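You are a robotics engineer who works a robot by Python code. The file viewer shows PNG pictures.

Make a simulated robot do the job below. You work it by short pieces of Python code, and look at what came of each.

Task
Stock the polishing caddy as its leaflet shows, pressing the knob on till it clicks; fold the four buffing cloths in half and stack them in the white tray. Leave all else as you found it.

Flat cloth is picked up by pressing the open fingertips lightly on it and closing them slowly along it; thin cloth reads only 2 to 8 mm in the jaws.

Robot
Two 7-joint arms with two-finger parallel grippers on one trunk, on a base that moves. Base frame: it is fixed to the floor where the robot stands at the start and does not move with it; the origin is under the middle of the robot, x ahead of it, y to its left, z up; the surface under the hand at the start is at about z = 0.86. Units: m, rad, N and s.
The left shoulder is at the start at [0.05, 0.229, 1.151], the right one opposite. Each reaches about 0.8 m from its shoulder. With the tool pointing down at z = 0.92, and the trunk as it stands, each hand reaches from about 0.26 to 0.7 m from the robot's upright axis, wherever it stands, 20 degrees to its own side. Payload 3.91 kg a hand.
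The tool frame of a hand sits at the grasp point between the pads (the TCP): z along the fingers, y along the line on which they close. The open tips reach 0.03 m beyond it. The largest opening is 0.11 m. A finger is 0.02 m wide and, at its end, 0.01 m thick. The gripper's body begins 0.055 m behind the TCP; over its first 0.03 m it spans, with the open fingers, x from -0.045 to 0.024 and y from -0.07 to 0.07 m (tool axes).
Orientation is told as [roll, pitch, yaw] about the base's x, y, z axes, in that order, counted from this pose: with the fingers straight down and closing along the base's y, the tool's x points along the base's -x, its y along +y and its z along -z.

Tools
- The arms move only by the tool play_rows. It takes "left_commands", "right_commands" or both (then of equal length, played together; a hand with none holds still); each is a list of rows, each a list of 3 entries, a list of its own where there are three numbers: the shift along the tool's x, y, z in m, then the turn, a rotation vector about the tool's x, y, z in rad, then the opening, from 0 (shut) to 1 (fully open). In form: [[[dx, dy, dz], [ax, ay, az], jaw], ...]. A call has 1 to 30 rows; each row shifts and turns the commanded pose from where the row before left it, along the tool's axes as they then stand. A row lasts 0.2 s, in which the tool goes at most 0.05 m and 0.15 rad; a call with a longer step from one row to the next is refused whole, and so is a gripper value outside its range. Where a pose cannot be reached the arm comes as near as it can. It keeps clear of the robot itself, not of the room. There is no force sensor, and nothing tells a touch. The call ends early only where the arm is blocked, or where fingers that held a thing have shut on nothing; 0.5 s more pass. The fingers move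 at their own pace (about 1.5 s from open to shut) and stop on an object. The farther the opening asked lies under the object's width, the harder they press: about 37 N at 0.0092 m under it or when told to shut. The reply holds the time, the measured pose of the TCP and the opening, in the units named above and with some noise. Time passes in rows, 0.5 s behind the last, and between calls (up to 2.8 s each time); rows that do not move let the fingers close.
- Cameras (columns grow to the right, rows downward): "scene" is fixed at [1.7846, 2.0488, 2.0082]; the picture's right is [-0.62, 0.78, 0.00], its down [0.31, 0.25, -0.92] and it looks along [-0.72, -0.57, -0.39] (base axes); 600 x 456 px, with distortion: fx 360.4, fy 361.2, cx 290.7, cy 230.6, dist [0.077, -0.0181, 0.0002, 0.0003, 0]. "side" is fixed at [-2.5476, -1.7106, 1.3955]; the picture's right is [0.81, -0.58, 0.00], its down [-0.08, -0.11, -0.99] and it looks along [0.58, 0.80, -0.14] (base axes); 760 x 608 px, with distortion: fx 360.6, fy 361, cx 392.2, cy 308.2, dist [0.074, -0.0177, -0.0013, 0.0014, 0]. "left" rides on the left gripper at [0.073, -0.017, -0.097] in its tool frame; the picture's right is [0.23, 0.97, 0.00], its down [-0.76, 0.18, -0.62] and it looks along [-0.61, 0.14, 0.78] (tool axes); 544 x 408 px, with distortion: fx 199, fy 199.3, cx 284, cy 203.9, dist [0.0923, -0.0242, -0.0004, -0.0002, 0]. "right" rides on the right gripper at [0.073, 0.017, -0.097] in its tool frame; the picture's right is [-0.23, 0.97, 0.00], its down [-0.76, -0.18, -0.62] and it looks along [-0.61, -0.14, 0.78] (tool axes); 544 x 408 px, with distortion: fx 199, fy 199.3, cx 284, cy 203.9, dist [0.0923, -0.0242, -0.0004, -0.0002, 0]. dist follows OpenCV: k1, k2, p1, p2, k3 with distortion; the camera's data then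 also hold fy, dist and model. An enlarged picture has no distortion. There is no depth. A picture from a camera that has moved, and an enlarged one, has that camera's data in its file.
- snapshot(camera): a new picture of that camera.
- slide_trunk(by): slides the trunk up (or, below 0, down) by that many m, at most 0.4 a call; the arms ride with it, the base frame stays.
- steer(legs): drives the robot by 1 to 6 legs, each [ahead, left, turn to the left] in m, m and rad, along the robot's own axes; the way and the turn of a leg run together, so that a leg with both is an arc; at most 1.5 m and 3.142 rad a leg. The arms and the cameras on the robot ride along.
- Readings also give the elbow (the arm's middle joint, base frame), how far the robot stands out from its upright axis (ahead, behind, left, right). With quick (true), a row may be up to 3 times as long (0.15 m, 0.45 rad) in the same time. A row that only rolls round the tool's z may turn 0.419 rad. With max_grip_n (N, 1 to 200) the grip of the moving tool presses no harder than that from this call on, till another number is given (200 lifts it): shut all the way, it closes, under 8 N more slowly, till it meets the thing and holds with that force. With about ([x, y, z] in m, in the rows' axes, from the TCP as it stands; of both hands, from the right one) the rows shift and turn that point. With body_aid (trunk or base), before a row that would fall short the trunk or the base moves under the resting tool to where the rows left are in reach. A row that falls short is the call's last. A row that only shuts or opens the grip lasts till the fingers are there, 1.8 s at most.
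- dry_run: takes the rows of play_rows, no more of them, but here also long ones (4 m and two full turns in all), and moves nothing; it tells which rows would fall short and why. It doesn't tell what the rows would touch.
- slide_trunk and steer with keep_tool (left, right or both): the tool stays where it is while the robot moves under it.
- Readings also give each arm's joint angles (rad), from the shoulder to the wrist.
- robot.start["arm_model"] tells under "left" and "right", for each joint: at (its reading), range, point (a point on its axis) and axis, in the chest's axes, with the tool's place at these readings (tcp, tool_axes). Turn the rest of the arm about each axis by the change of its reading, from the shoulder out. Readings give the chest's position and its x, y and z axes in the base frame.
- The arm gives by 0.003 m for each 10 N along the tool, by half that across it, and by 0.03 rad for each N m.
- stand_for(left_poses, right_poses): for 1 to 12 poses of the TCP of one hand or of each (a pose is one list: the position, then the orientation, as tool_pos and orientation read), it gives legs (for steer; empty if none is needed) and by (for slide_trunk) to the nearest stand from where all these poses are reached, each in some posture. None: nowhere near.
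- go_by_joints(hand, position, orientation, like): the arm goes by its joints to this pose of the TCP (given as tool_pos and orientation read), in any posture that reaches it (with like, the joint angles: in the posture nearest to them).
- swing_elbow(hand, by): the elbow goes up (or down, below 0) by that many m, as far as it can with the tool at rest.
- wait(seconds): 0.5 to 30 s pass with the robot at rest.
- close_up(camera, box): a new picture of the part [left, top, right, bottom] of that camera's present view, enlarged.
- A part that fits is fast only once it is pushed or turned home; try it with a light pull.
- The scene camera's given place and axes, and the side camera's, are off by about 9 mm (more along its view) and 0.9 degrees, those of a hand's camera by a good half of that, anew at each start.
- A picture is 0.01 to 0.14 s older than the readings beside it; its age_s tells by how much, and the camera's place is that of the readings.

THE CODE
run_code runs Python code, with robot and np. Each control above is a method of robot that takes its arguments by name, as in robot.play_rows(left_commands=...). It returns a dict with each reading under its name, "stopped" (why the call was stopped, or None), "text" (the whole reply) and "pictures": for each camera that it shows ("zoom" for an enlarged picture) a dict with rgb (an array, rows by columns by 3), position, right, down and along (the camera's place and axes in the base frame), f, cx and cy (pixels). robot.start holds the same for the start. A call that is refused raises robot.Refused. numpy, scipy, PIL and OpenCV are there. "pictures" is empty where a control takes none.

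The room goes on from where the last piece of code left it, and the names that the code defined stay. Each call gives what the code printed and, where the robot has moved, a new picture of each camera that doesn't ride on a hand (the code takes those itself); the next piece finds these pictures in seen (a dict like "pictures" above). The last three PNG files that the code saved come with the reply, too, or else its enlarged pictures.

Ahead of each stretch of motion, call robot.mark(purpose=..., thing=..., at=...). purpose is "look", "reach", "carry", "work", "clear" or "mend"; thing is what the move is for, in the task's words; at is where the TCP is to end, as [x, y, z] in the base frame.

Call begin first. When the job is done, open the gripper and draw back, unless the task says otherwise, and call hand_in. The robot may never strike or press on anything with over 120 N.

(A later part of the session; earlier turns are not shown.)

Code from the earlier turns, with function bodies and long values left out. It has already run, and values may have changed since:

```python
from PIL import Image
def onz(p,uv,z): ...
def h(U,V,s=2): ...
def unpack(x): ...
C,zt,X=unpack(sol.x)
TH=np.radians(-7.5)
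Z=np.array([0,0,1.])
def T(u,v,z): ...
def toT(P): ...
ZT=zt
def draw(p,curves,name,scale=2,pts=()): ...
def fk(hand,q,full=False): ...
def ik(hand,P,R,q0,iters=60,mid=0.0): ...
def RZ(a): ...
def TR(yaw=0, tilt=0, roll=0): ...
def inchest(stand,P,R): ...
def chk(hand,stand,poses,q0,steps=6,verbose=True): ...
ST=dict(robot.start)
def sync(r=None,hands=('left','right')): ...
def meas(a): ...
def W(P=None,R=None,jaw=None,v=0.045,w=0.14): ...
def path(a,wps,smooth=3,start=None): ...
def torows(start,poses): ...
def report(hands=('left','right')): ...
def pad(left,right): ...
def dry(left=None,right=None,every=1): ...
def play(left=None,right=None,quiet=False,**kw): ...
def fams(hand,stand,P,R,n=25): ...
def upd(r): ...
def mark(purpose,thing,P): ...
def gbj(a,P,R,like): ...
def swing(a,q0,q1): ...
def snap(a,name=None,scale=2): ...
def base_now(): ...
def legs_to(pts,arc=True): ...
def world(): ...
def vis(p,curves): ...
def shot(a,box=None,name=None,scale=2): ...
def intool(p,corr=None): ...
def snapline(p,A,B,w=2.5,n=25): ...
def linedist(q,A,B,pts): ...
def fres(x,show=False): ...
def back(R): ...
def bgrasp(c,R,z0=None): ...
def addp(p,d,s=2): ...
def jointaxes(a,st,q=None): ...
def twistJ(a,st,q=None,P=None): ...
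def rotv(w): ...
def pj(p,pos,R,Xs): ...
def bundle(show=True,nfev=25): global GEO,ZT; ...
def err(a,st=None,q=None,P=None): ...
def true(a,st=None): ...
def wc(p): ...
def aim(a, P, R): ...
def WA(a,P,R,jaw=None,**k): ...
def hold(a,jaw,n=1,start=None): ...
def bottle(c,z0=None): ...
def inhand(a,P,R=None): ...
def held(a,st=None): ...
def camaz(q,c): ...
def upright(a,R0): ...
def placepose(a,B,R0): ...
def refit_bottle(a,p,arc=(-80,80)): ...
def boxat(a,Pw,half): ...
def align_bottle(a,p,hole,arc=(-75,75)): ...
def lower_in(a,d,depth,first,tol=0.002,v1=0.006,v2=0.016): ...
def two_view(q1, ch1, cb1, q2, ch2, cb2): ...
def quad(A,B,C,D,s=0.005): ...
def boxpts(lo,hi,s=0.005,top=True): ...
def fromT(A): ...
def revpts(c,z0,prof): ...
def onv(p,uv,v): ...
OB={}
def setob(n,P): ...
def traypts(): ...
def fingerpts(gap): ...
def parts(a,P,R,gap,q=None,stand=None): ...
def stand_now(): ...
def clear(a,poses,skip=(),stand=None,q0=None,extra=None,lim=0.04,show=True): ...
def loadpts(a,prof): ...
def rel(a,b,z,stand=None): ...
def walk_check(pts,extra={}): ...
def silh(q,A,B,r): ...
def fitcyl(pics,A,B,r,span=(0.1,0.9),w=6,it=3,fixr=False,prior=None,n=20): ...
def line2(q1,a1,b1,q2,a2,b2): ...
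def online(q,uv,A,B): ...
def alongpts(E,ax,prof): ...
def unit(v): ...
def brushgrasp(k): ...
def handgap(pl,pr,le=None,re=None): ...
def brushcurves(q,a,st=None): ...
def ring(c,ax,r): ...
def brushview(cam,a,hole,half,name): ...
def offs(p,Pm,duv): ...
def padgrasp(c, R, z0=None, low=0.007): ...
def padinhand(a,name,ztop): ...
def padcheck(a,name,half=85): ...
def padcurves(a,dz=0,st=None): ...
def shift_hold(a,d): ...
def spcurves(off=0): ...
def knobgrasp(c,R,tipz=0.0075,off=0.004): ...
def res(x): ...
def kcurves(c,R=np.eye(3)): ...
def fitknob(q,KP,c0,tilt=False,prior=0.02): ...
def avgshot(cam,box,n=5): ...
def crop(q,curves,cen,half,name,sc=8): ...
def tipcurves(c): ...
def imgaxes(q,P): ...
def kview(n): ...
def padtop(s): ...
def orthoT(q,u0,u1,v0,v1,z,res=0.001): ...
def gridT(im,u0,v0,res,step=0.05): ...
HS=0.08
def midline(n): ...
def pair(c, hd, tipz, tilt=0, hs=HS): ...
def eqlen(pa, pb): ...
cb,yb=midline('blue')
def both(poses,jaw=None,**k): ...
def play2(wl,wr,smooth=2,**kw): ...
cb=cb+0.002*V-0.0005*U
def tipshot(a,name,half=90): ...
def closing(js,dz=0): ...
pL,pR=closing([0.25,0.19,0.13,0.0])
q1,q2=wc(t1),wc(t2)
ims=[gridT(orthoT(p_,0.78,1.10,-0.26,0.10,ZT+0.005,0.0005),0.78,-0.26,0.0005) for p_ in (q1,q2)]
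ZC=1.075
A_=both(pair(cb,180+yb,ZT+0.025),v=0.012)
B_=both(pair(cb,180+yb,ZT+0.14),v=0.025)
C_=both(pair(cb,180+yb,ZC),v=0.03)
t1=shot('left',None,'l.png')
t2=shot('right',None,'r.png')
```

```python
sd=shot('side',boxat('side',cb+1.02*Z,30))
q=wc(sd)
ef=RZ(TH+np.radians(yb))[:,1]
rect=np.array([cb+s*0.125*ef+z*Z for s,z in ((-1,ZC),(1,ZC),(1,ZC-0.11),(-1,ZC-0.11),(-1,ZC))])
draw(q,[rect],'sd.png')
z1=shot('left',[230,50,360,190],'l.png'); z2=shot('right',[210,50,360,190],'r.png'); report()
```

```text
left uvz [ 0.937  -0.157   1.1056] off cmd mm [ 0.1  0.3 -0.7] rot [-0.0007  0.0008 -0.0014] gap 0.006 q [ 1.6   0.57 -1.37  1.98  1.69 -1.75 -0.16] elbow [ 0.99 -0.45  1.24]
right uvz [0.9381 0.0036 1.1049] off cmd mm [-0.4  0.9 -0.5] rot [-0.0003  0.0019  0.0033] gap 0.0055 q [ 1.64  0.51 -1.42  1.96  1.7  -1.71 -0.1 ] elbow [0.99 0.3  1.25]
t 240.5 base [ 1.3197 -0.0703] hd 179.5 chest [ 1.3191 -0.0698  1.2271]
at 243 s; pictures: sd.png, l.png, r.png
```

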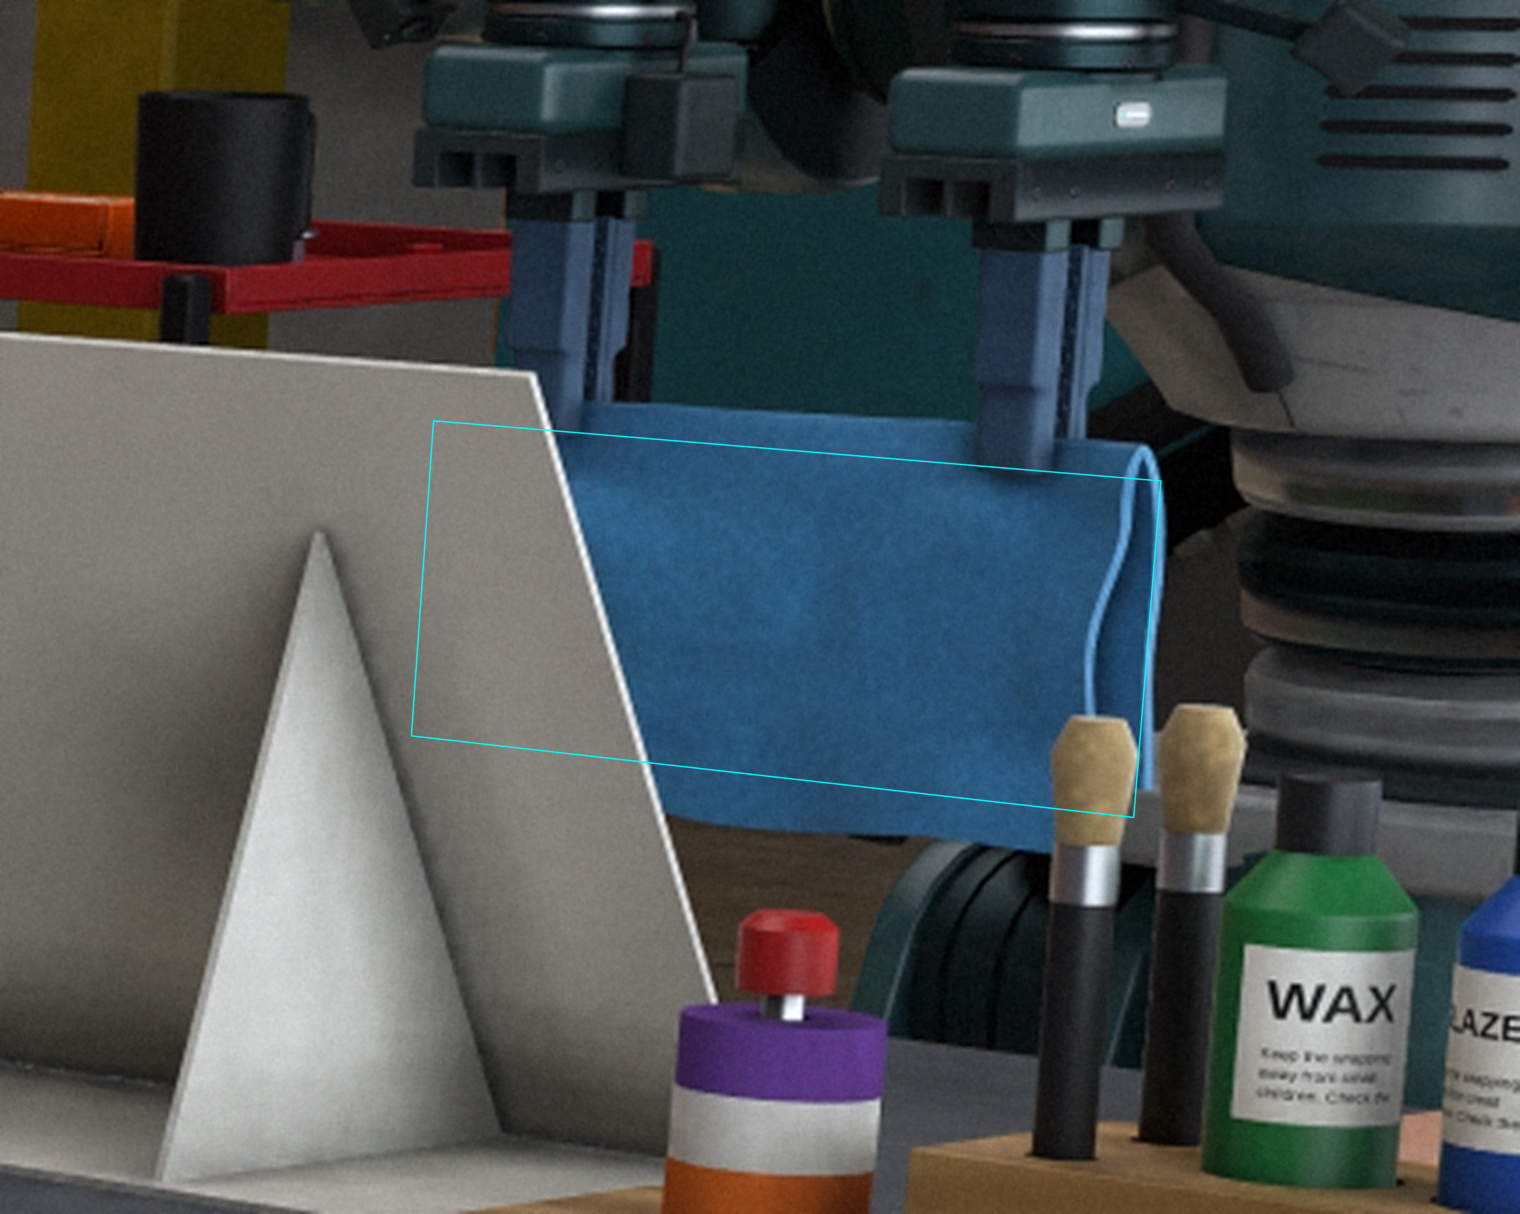

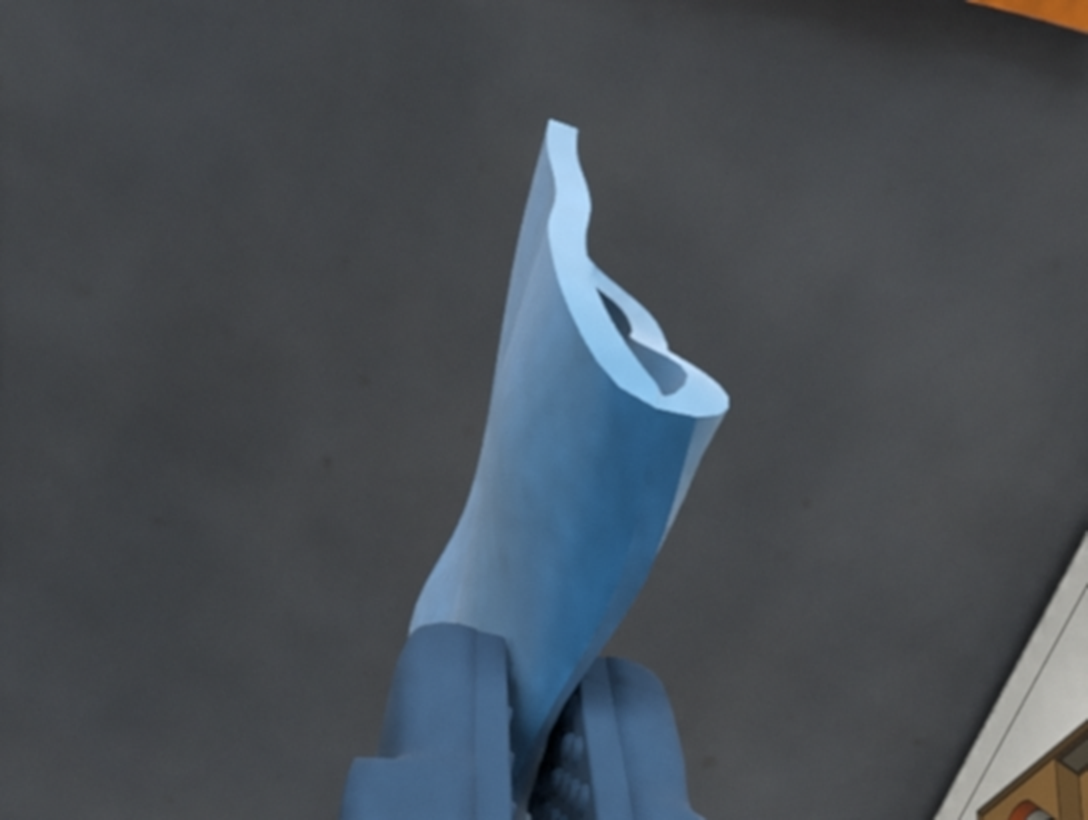

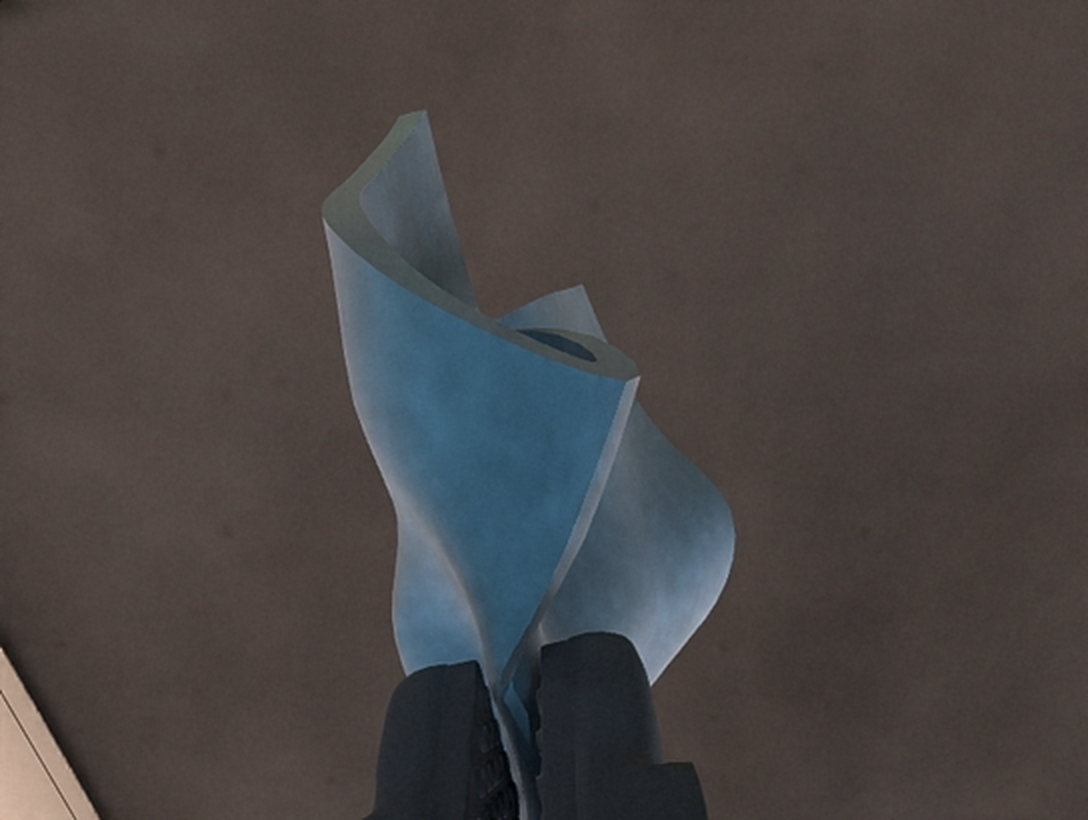

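```python
def clothload():
    out={}
    for a in ('left','right'):
        P,R=true(a); pts=boxpts((-0.08,-0.012,0.03),(0.045,0.012,0.155),0.012); out[a]=pts
    return out
route=[(1.41,0.50,180),(1.10,0.95,-110),(0.61,0.925,-87.5)]
legs=walk_check(route,extra=clothload())
TC=T(0.600,0.454,0); THD=-90+3.3
fw=RZ(TH+np.radians(THD))[:,0]
for st_ in [(0.61,0.925,-87.5,1.227),(0.61,0.94,-87.5,1.227)]:
    for a in ('left','right'):
        ps=[pair(TC+d*fw,THD,z,t)[a] for d,z,t in ((-0.07,1.0,0),(0.0,0.93,-8),(0.055,0.885,-15))]
        chk(a,st_,ps,ST[a+'_joint angles'])
```

```text
legs [[-0.089, -0.57, 0.007], [-0.004, -0.582, 1.222], [0.1, -0.484, 0.393]] axis-table 0.24 axis-leg 0.34
left load-tray 12mm@44, load-rest 70mm@12
right load-tray 11mm@41, load-rest 69mm@11
left [0.676 0.528 1.03 ] err 0.0000 margin 0.56 [ 1.68  0.43 -1.71  1.88  1.63 -1.45 -0.12] elbow [0.97 0.6  1.25]
left [0.68  0.454 0.96 ] err 0.0000 margin 0.56 [ 1.5   0.31 -1.72  1.41  1.66 -1.45 -0.47] elbow [0.93 0.59 1.2 ]
left [0.683 0.396 0.914] err 0.0000 margin 0.47 [ 1.37  0.09 -1.67  0.83  1.69 -1.54 -0.82] elbow [0.86 0.58 1.16]
right [0.516 0.519 1.03 ] err 0.0000 margin 0.54 [ 1.68  0.63 -1.72  1.97  1.62 -1.46 -0.26] elbow [0.23 0.6  1.25]
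right [0.52  0.445 0.96 ] err 0.0000 margin 0.55 [ 1.5   0.47 -1.73  1.5   1.64 -1.46 -0.57] elbow [0.27 0.58 1.21]
right [0.524 0.387 0.914] err 0.0000 margin 0.47 [ 1.39  0.24 -1.69  0.94  1.69 -1.54 -0.89] elbow [0.34 0.56 1.17]
left [0.676 0.528 1.03 ] err 0.0000 margin 0.55 [ 1.67  0.42 -1.71  1.82  1.64 -1.45 -0.17] elbow [0.96 0.62 1.25]
left [0.68  0.454 0.96 ] err 0.0000 margin 0.55 [ 1.5   0.28 -1.72  1.33  1.66 -1.46 -0.52] elbow [0.92 0.6  1.2 ]
left [0.683 0.396 0.914] err 0.0000 margin 0.42 [ 1.37  0.02 -1.66  0.68  1.68 -1.56 -0.91] elbow [0.84 0.6  1.16]
right [0.516 0.519 1.03 ] err 0.0000 margin 0.54 [ 1.67  0.62 -1.71  1.91  1.62 -1.46 -0.3 ] elbow [0.23 0.61 1.25]
right [0.52  0.445 0.96 ] err 0.0000 margin 0.54 [ 1.5   0.45 -1.72  1.42  1.65 -1.46 -0.62] elbow [0.28 0.59 1.2 ]
right [0.524 0.387 0.914] err 0.0000 margin 0.45 [ 1.38  0.19 -1.68  0.82  1.69 -1.55 -0.96] elbow [0.36 0.58 1.17]
at 243 s; pictures: none, as the robot has not moved
```

```python
mark('carry','blue buffing cloth',pair(TC+0.055*fw,THD,0.885,-15)['right'][0])
r=upd(robot.steer(legs=legs)); report()
t1=shot('left',None,'l.png'); t2=shot('right',None,'r.png')
sc=shot('scene',boxat('scene',TC+0.97*Z,50),'sc.png')
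```

```text
left uvz [0.7137 0.529  1.1056] off cmd mm [0. 0. 0.] rot [0. 0. 0.] gap 0.0057 q [ 1.6   0.57 -1.37  1.98  1.68 -1.75 -0.16] elbow [1.   0.6  1.24]
right uvz [0.5539 0.5208 1.1046] off cmd mm [0. 0. 0.] rot [0. 0. 0.] gap 0.0054 q [ 1.64  0.51 -1.42  1.96  1.7  -1.71 -0.1 ] elbow [0.26 0.56 1.25]
t 258.5 base [0.6045 0.9075] hd -87.2 chest [0.6048 0.9055 1.2272]
at 259 s; pictures: scene, side, l.png, r.png, sc.png
```

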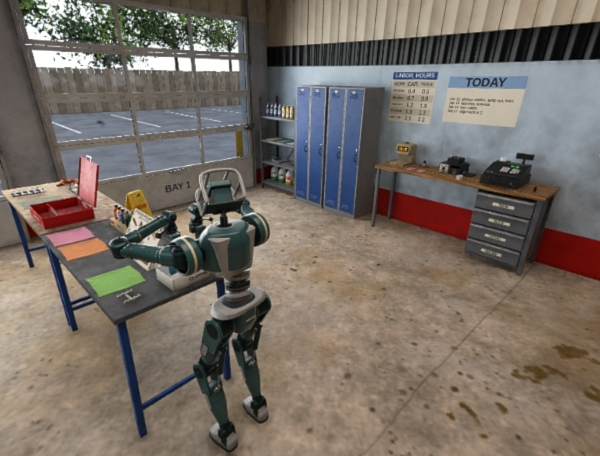

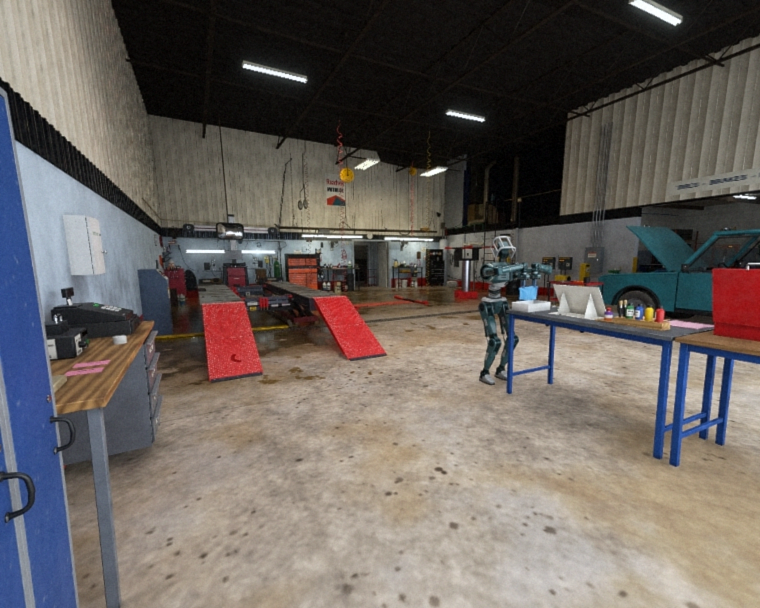

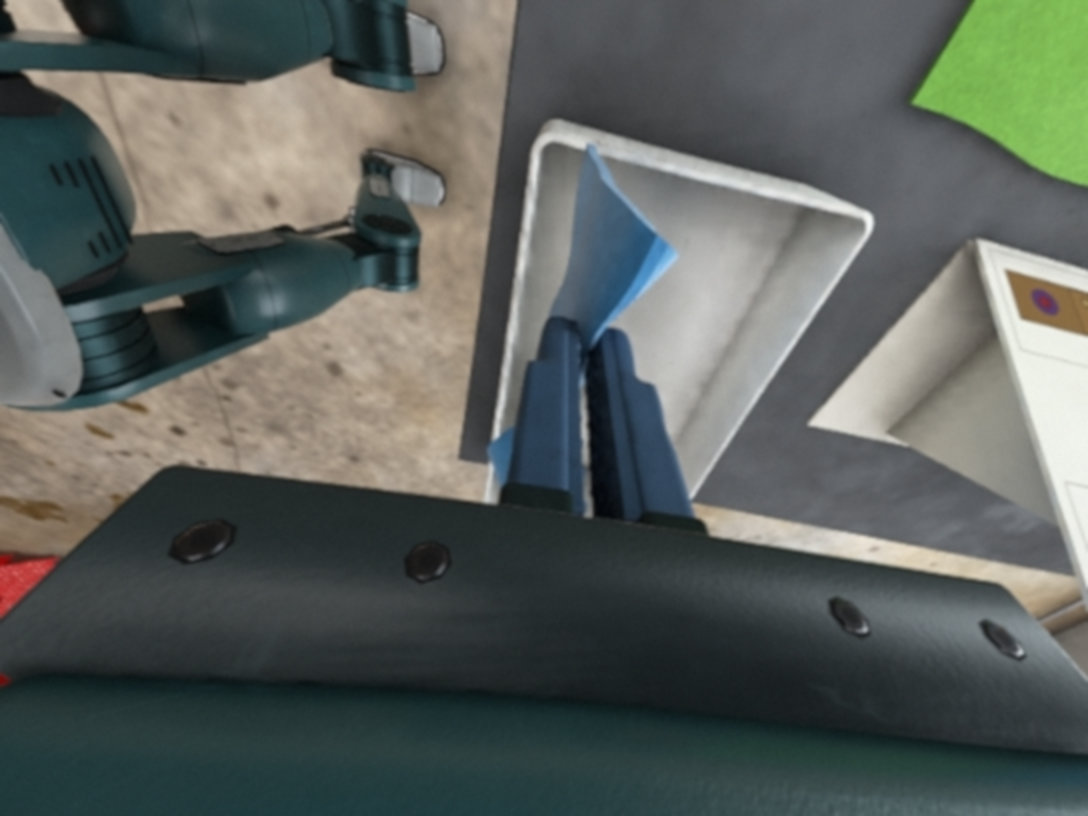

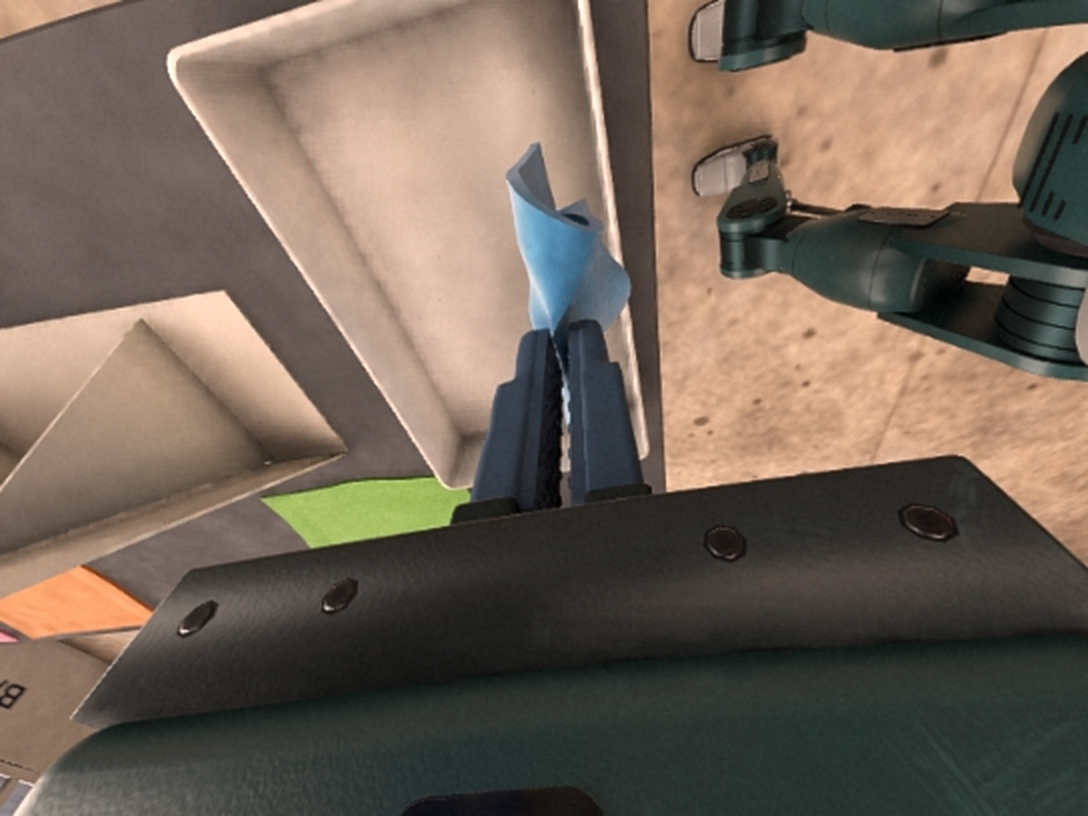

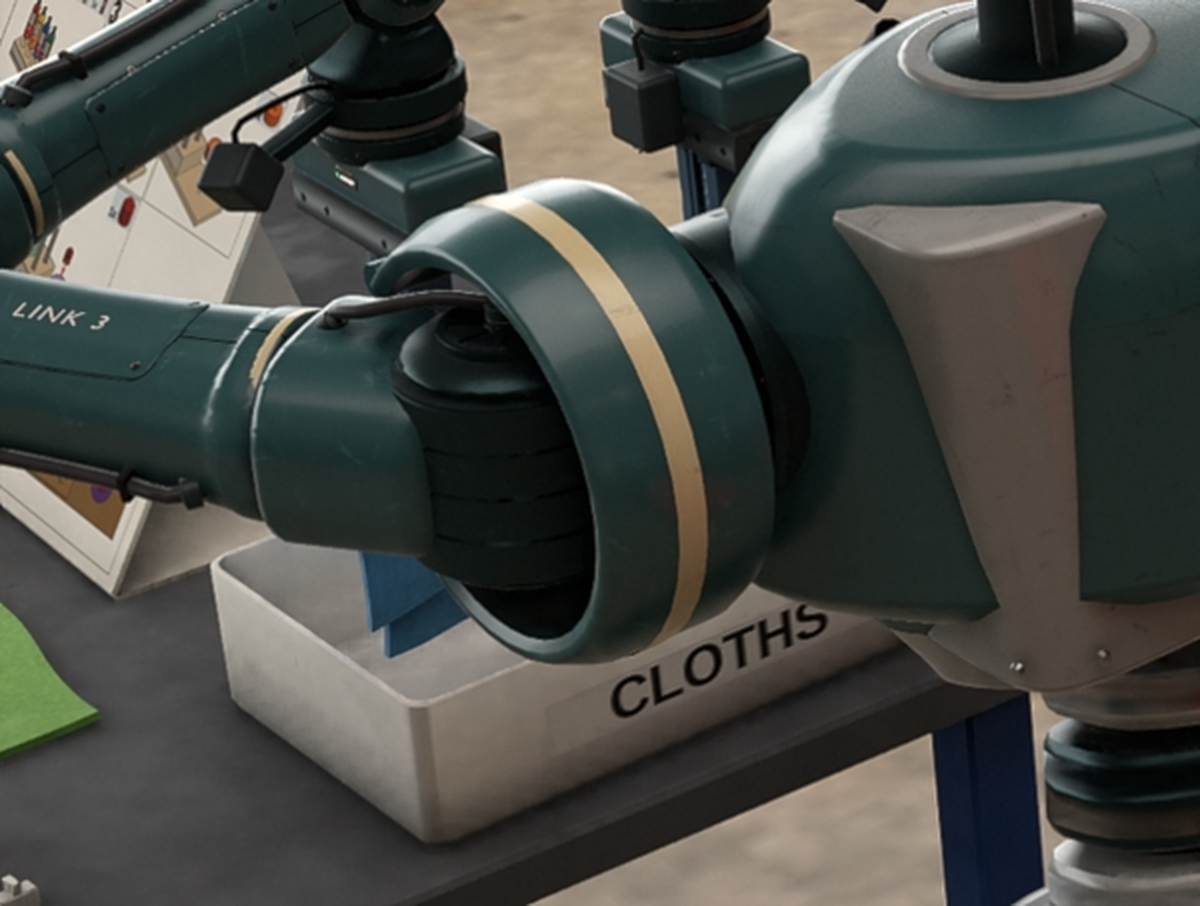

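```python
q1,q2=wc(t1),wc(t2)
rows=[]
for z in (0.939,0.864):
    rows.append(np.hstack([gridT(orthoT(p_,0.40,0.80,0.31,0.61,z,0.0006),0.40,0.31,0.0006) for p_ in (q1,q2)]))
Image.fromarray(np.vstack(rows)).save('o.png')
sd=shot('side',boxat('side',TC+0.99*Z,30),'sd.png')
for a in ('left','right'): print(a,toT(true(a)[0]))
```

```text
left [0.7136 0.5259 1.1043]
right [0.554  0.5201 1.1042]
at 259 s; pictures: o.png, sd.png
```

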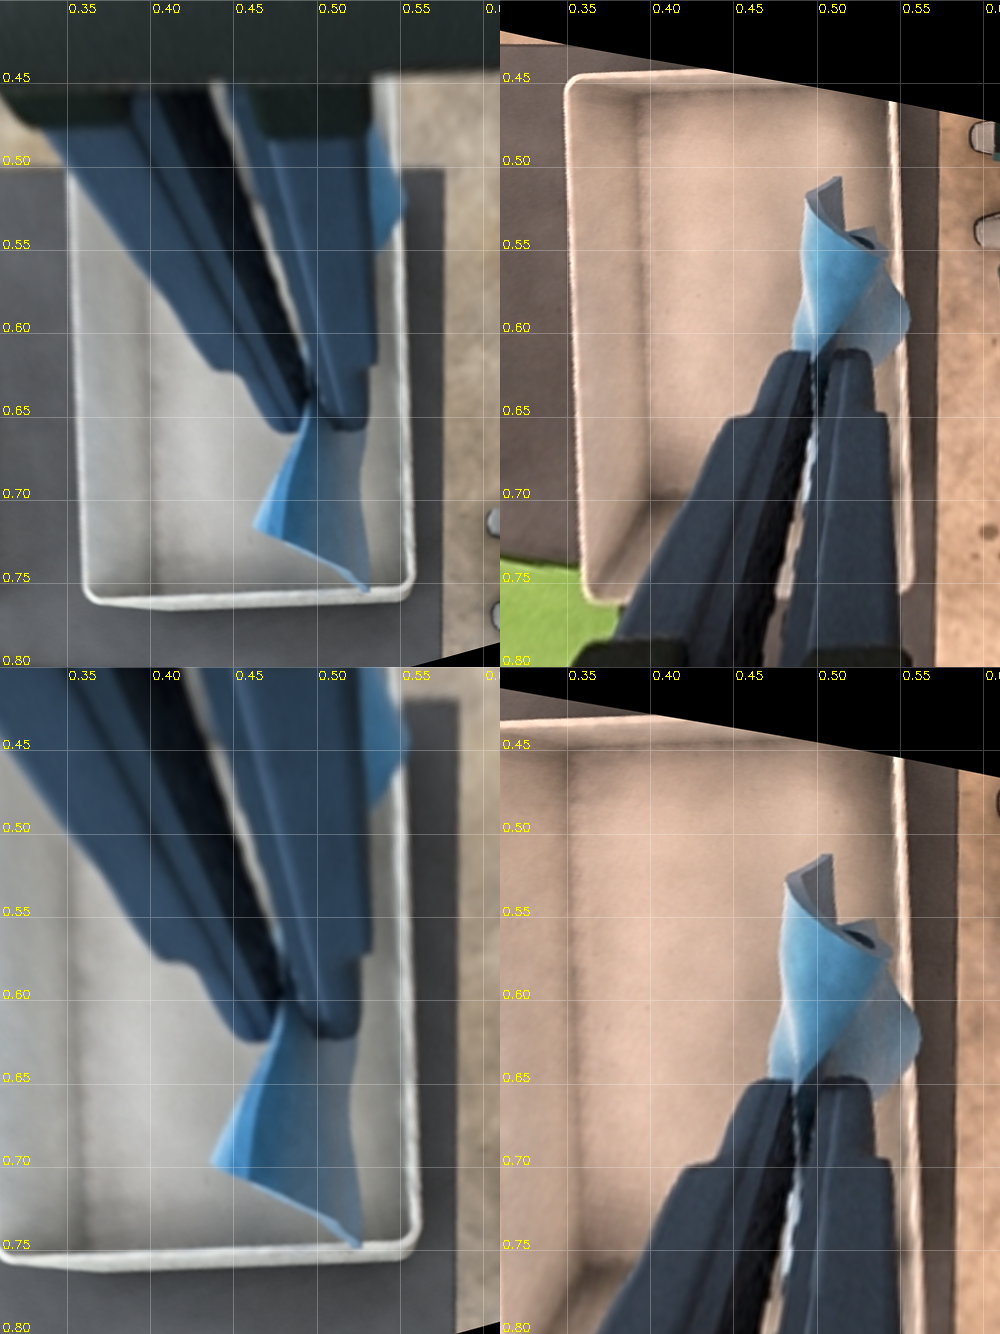

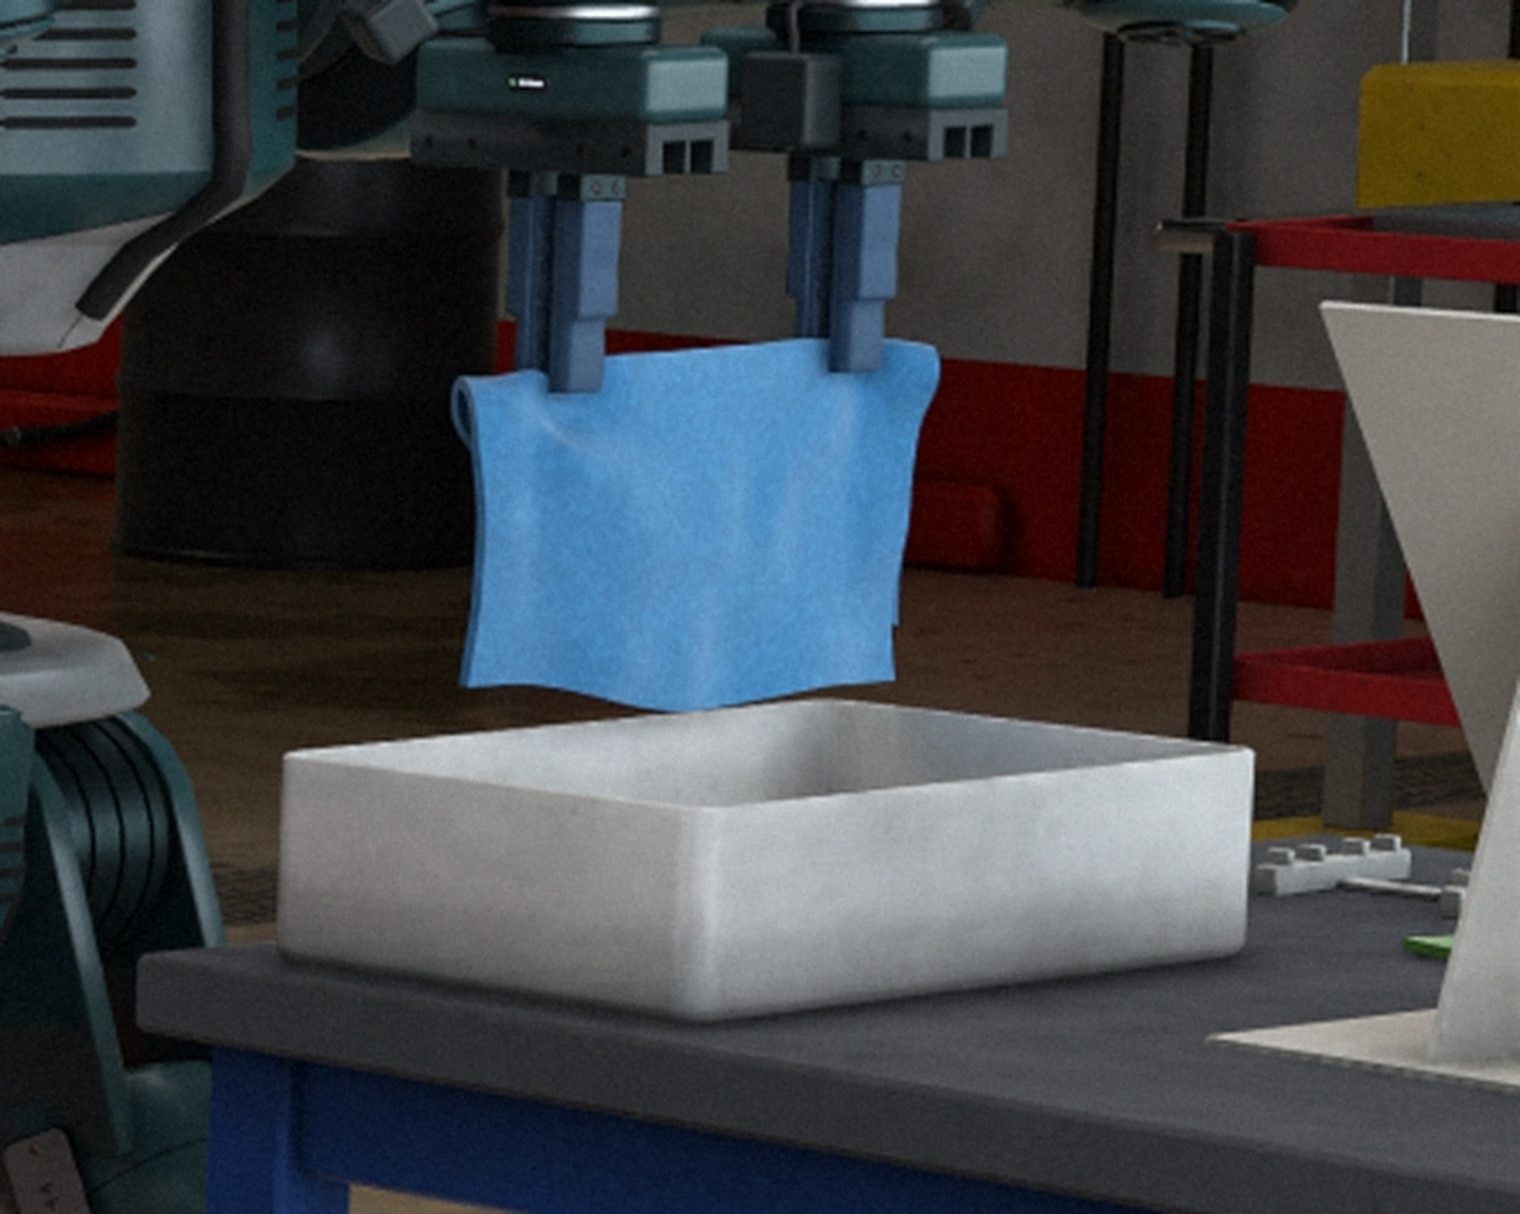

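```python
TC=T(0.601,0.454,0); THD=-90+2.3; fw=RZ(TH+np.radians(THD))[:,0]; ZF=0.865
tp_=toT(OB['tray'].data); print(tp_.min(0),tp_.max(0),len(tp_))
Rt_=RZ(TH+np.radians(THD)); wl=[]
for lo,hi in (((-0.099,-0.16,0.86),(-0.095,0.16,0.939)),((0.095,-0.16,0.86),(0.099,0.16,0.939)),((-0.099,-0.16,0.86),(0.099,-0.156,0.939)),((-0.099,0.156,0.86),(0.099,0.16,0.939))):
    wl.append(boxpts(lo,hi,0.004)@Rt_.T+TC)
setob('tray',np.vstack(wl))
def laypath(keys,hs,off=0):
    wl,wr=[],[]
    for d,z,t,v in keys:
        w_=both(pair(TC+d*fw+off*Rt_[:,1],THD,z,t,hs),v=v); wl.append(w_[0]); wr.append(w_[1])
    return eqlen(path('left',wl,smooth=2),path('right',wr,smooth=2))
keys=[(-0.060,1.07,0,0.02),(-0.060,ZF+0.14,0,0.022),(-0.045,ZF+0.115,-2,0.014),(0.015,ZF+0.06,-8,0.014),(0.052,ZF+0.03,-12,0.012)]
pL,pR=laypath(keys,HS); print(len(pL))
clear('left',pL+[(pL[-1][0],pL[-1][1],0.18)]); clear('right',pR+[(pR[-1][0],pR[-1][1],0.18)]); r=dry(pL,pR)
print([round(float(np.linalg.norm(a[0]-b[0])),4) for a,b in zip(pL,pR)])
```

```text
[0.435  0.346  0.8614] [0.763 0.563 0.939] 5565
20
left ik err 0.0000 margin 0.30 q [ 1.41  0.2  -1.7   1.1   1.68 -1.49 -0.69] | fingers-tray 9mm@20, body-tray 29mm@19, fingers-table 33mm@20
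right ik err 0.0000 margin 0.33 q [ 1.41  0.36 -1.7   1.21  1.67 -1.48 -0.72] | fingers-tray 8mm@20, body-tray 26mm@19, fingers-table 30mm@20
DRY 20 every row is in reach
[0.16, 0.1601, 0.1601, 0.16, 0.1599, 0.1598, 0.1597, 0.1595, 0.1594, 0.1592, 0.1591, 0.1589, 0.1588, 0.1586, 0.1585, 0.1583, 0.1582, 0.158, 0.1579, 0.1579]
at 259 s; pictures: scene, side
```

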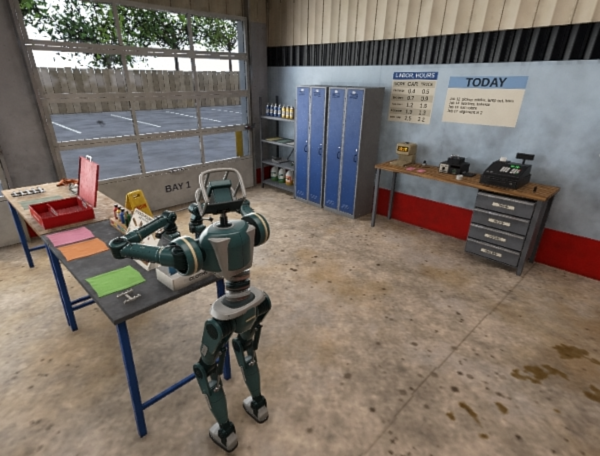

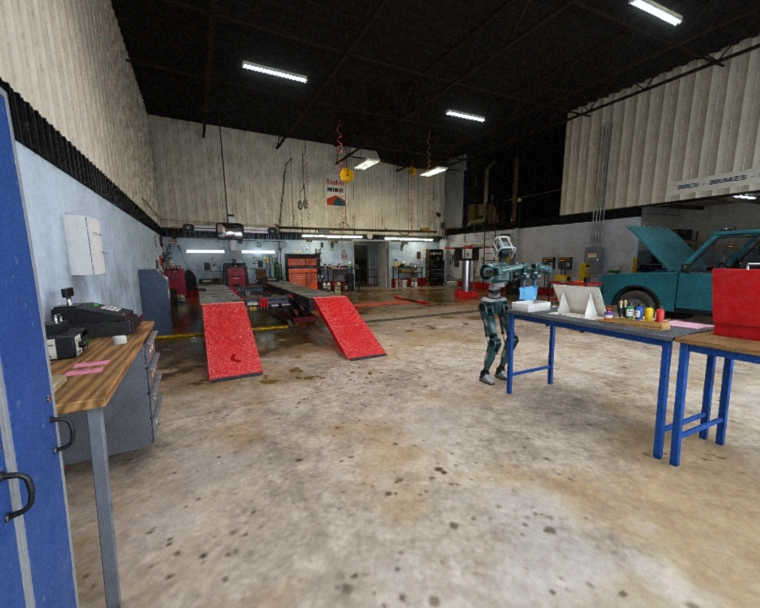

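```python
mark('carry','blue buffing cloth',pR[-1][0])
play(pL,pR)
t1=shot('left',None,'l.png'); t2=shot('right',None,'r.png')
```

```text
left uvz [0.6816 0.4001 0.9266] off cmd mm [-0.2 -0.3 -0.1] rot [-0.0028  0.0036 -0.0036] gap 0.0056 q [ 1.32  0.21 -1.52  1.1   1.52 -1.58 -0.7 ] elbow [0.9  0.57 1.15]
right uvz [0.5234 0.3944 0.9239] off cmd mm [-0.6  0.1  0.2] rot [ 0.0009 -0.0032 -0.0025] gap 0.0054 q [ 1.33  0.36 -1.56  1.21  1.56 -1.56 -0.71] elbow [0.3  0.55 1.16]
t 263.6 base [0.6042 0.9074] hd -87.2 chest [0.6046 0.9054 1.2276]
at 264 s; pictures: scene, side, l.png, r.png
```

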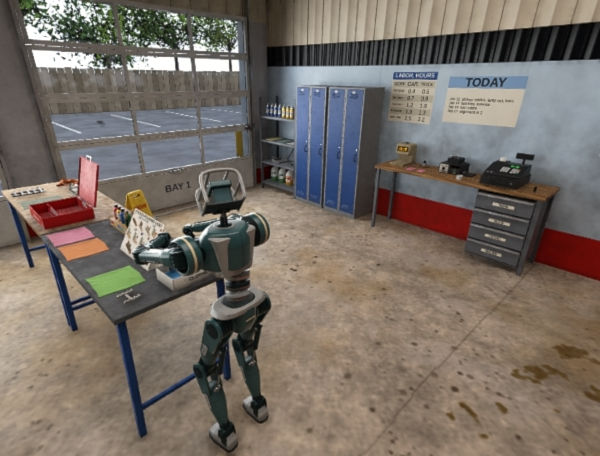

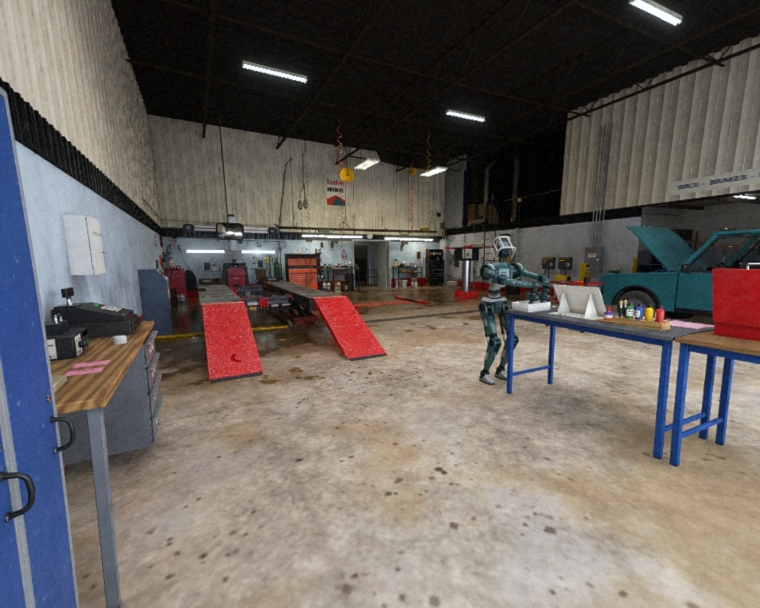

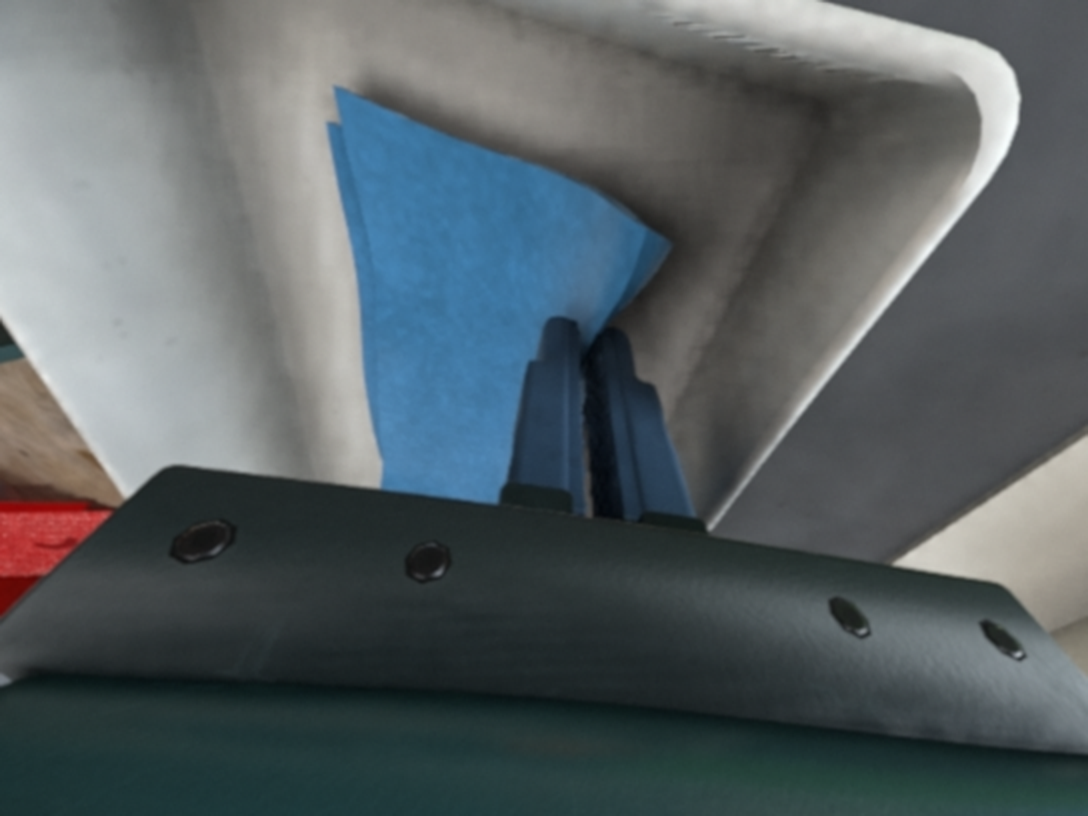

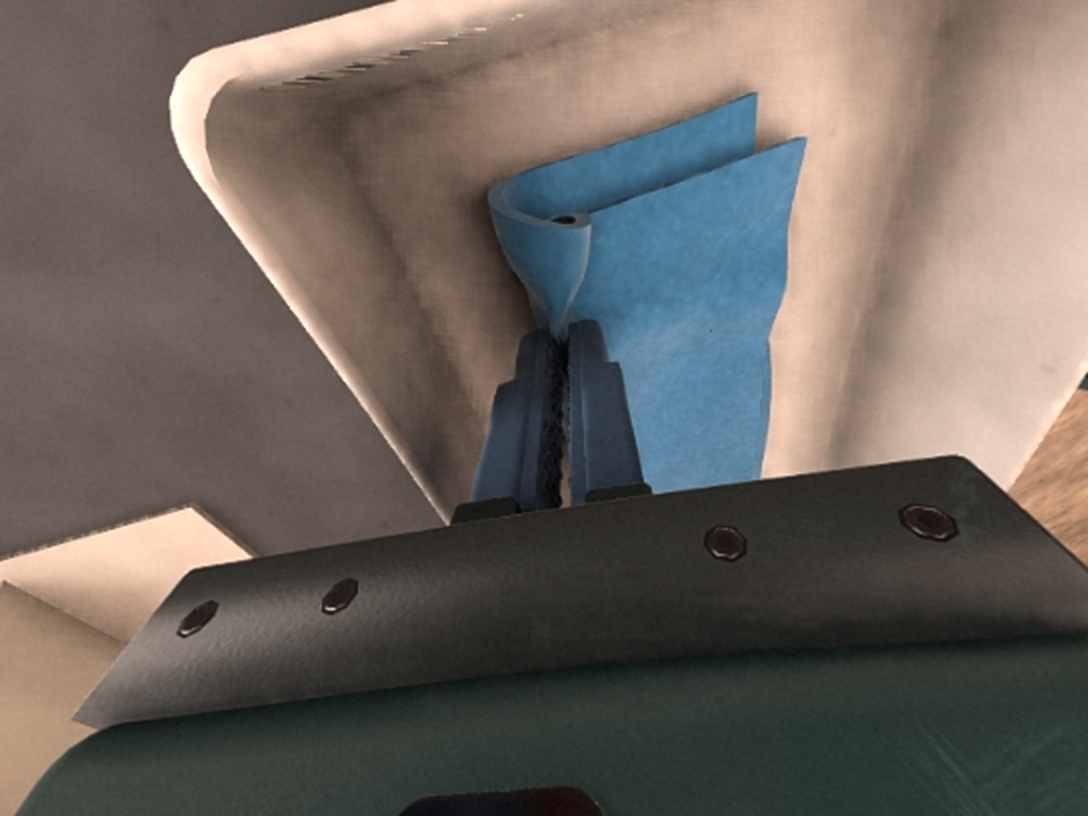

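```python
q1,q2=wc(t1),wc(t2)
def trayc(P): return ((np.array(P)-TC)@Rt_).round(4)
for n,q_,p_,z in (('L top',q1,(335,86),0.875),('L bot',q1,(328,122),0.870),('R bot',q2,(757,92),0.870),('R top',q2,(807,137),0.875)):
    print(n,trayc(onz(q_,h(*p_),z)))
Image.fromarray(np.hstack([gridT(orthoT(p_,0.42,0.78,0.33,0.58,0.873,0.0005),0.42,0.33,0.0005) for p_ in (q1,q2)])).save('o.png')
z2=shot('right',[220,30,420,200],'r.png')
```

```text
L top [-0.0397  0.1261  0.875 ]
L bot [-0.0471  0.1155  0.87  ]
R bot [-0.029  -0.1317  0.87  ]
R top [-0.0443 -0.1161  0.875 ]
at 264 s; pictures: o.png, r.png
```

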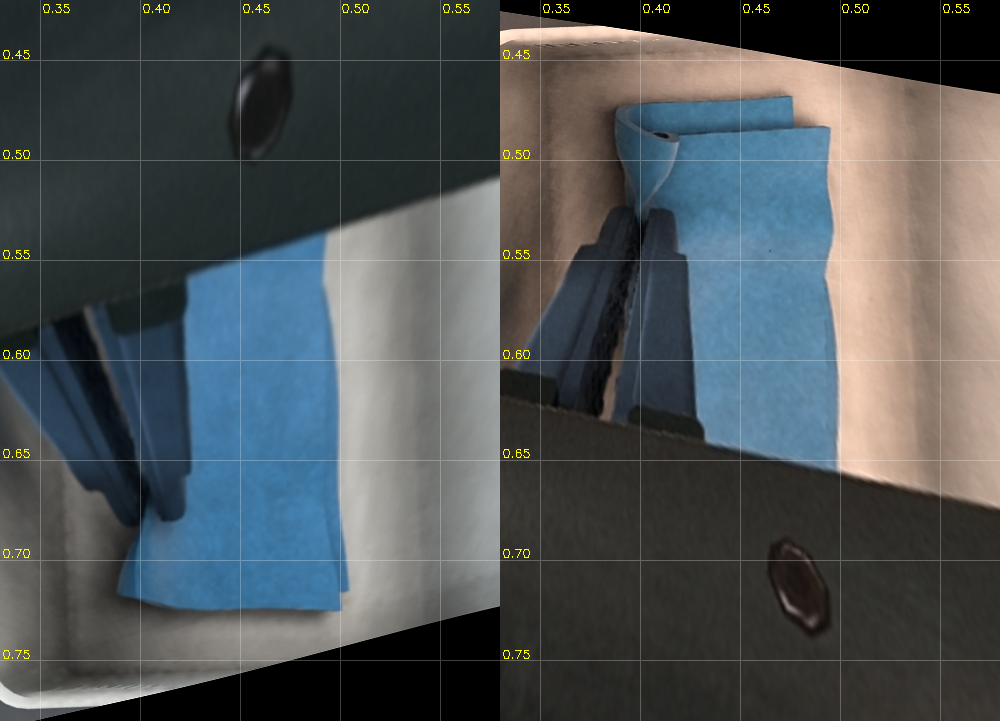

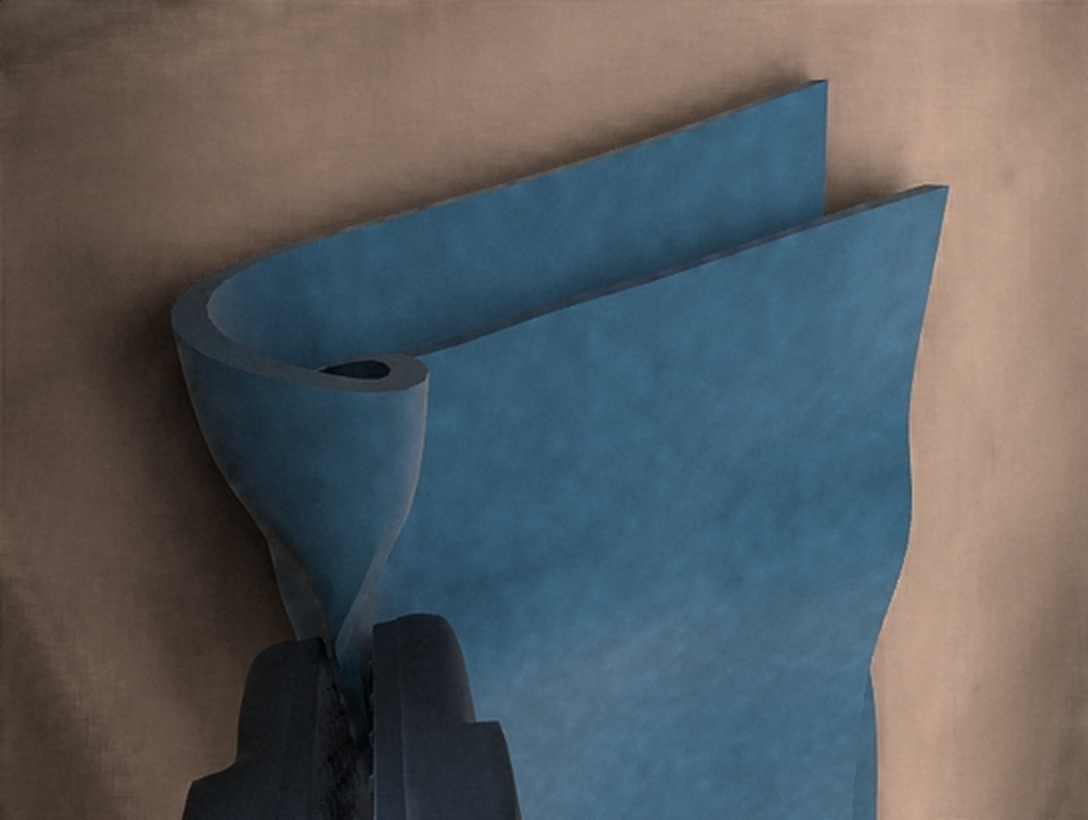

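```python
HS2=0.095
def travel(z=1.0,ahead=0.40,hs=HS2):
    s=stand_now(); return pair(rel(ahead,0,0),s[2],z,0,hs)
tv=travel(1.01)
mark('clear','blue buffing cloth',tv['right'][0])
pL,pR=closing([0.18]); play(pL,pR,quiet=True)
up=both(pair(TC+0.054*fw,THD,ZF+0.065,-10,HS),v=0.012); up2=both(pair(TC+0.03*fw,THD,ZF+0.125,-5,HS),v=0.03)
play2([up[0],up2[0]],[up[1],up2[1]])
t1=shot('left',None,'l.png'); t2=shot('right',None,'r.png')
q1,q2=wc(t1),wc(t2)
Image.fromarray(np.hstack([gridT(orthoT(p_,0.42,0.78,0.33,0.58,0.873,0.0005),0.42,0.33,0.0005) for p_ in (q1,q2)])).save('o.png')
```

```text
left uvz [0.6805 0.4262 1.0213] off cmd mm [-0.8 -0.8 -0.6] rot [ 0.0011  0.0008 -0.0033] gap 0.0196 q [ 1.47  0.34 -1.48  1.44  1.56 -1.65 -0.48] elbow [0.93 0.57 1.2 ]
right uvz [0.5221 0.4203 1.0202] off cmd mm [-0.6  0.9  0.5] rot [-0.002   0.001  -0.0037] gap 0.0194 q [ 1.48  0.49 -1.51  1.55  1.57 -1.63 -0.5 ] elbow [0.26 0.56 1.2 ]
t 266.0 base [0.6042 0.9074] hd -87.2 chest [0.6042 0.9054 1.2282]
at 266 s; pictures: scene, side, l.png, r.png, o.png
```

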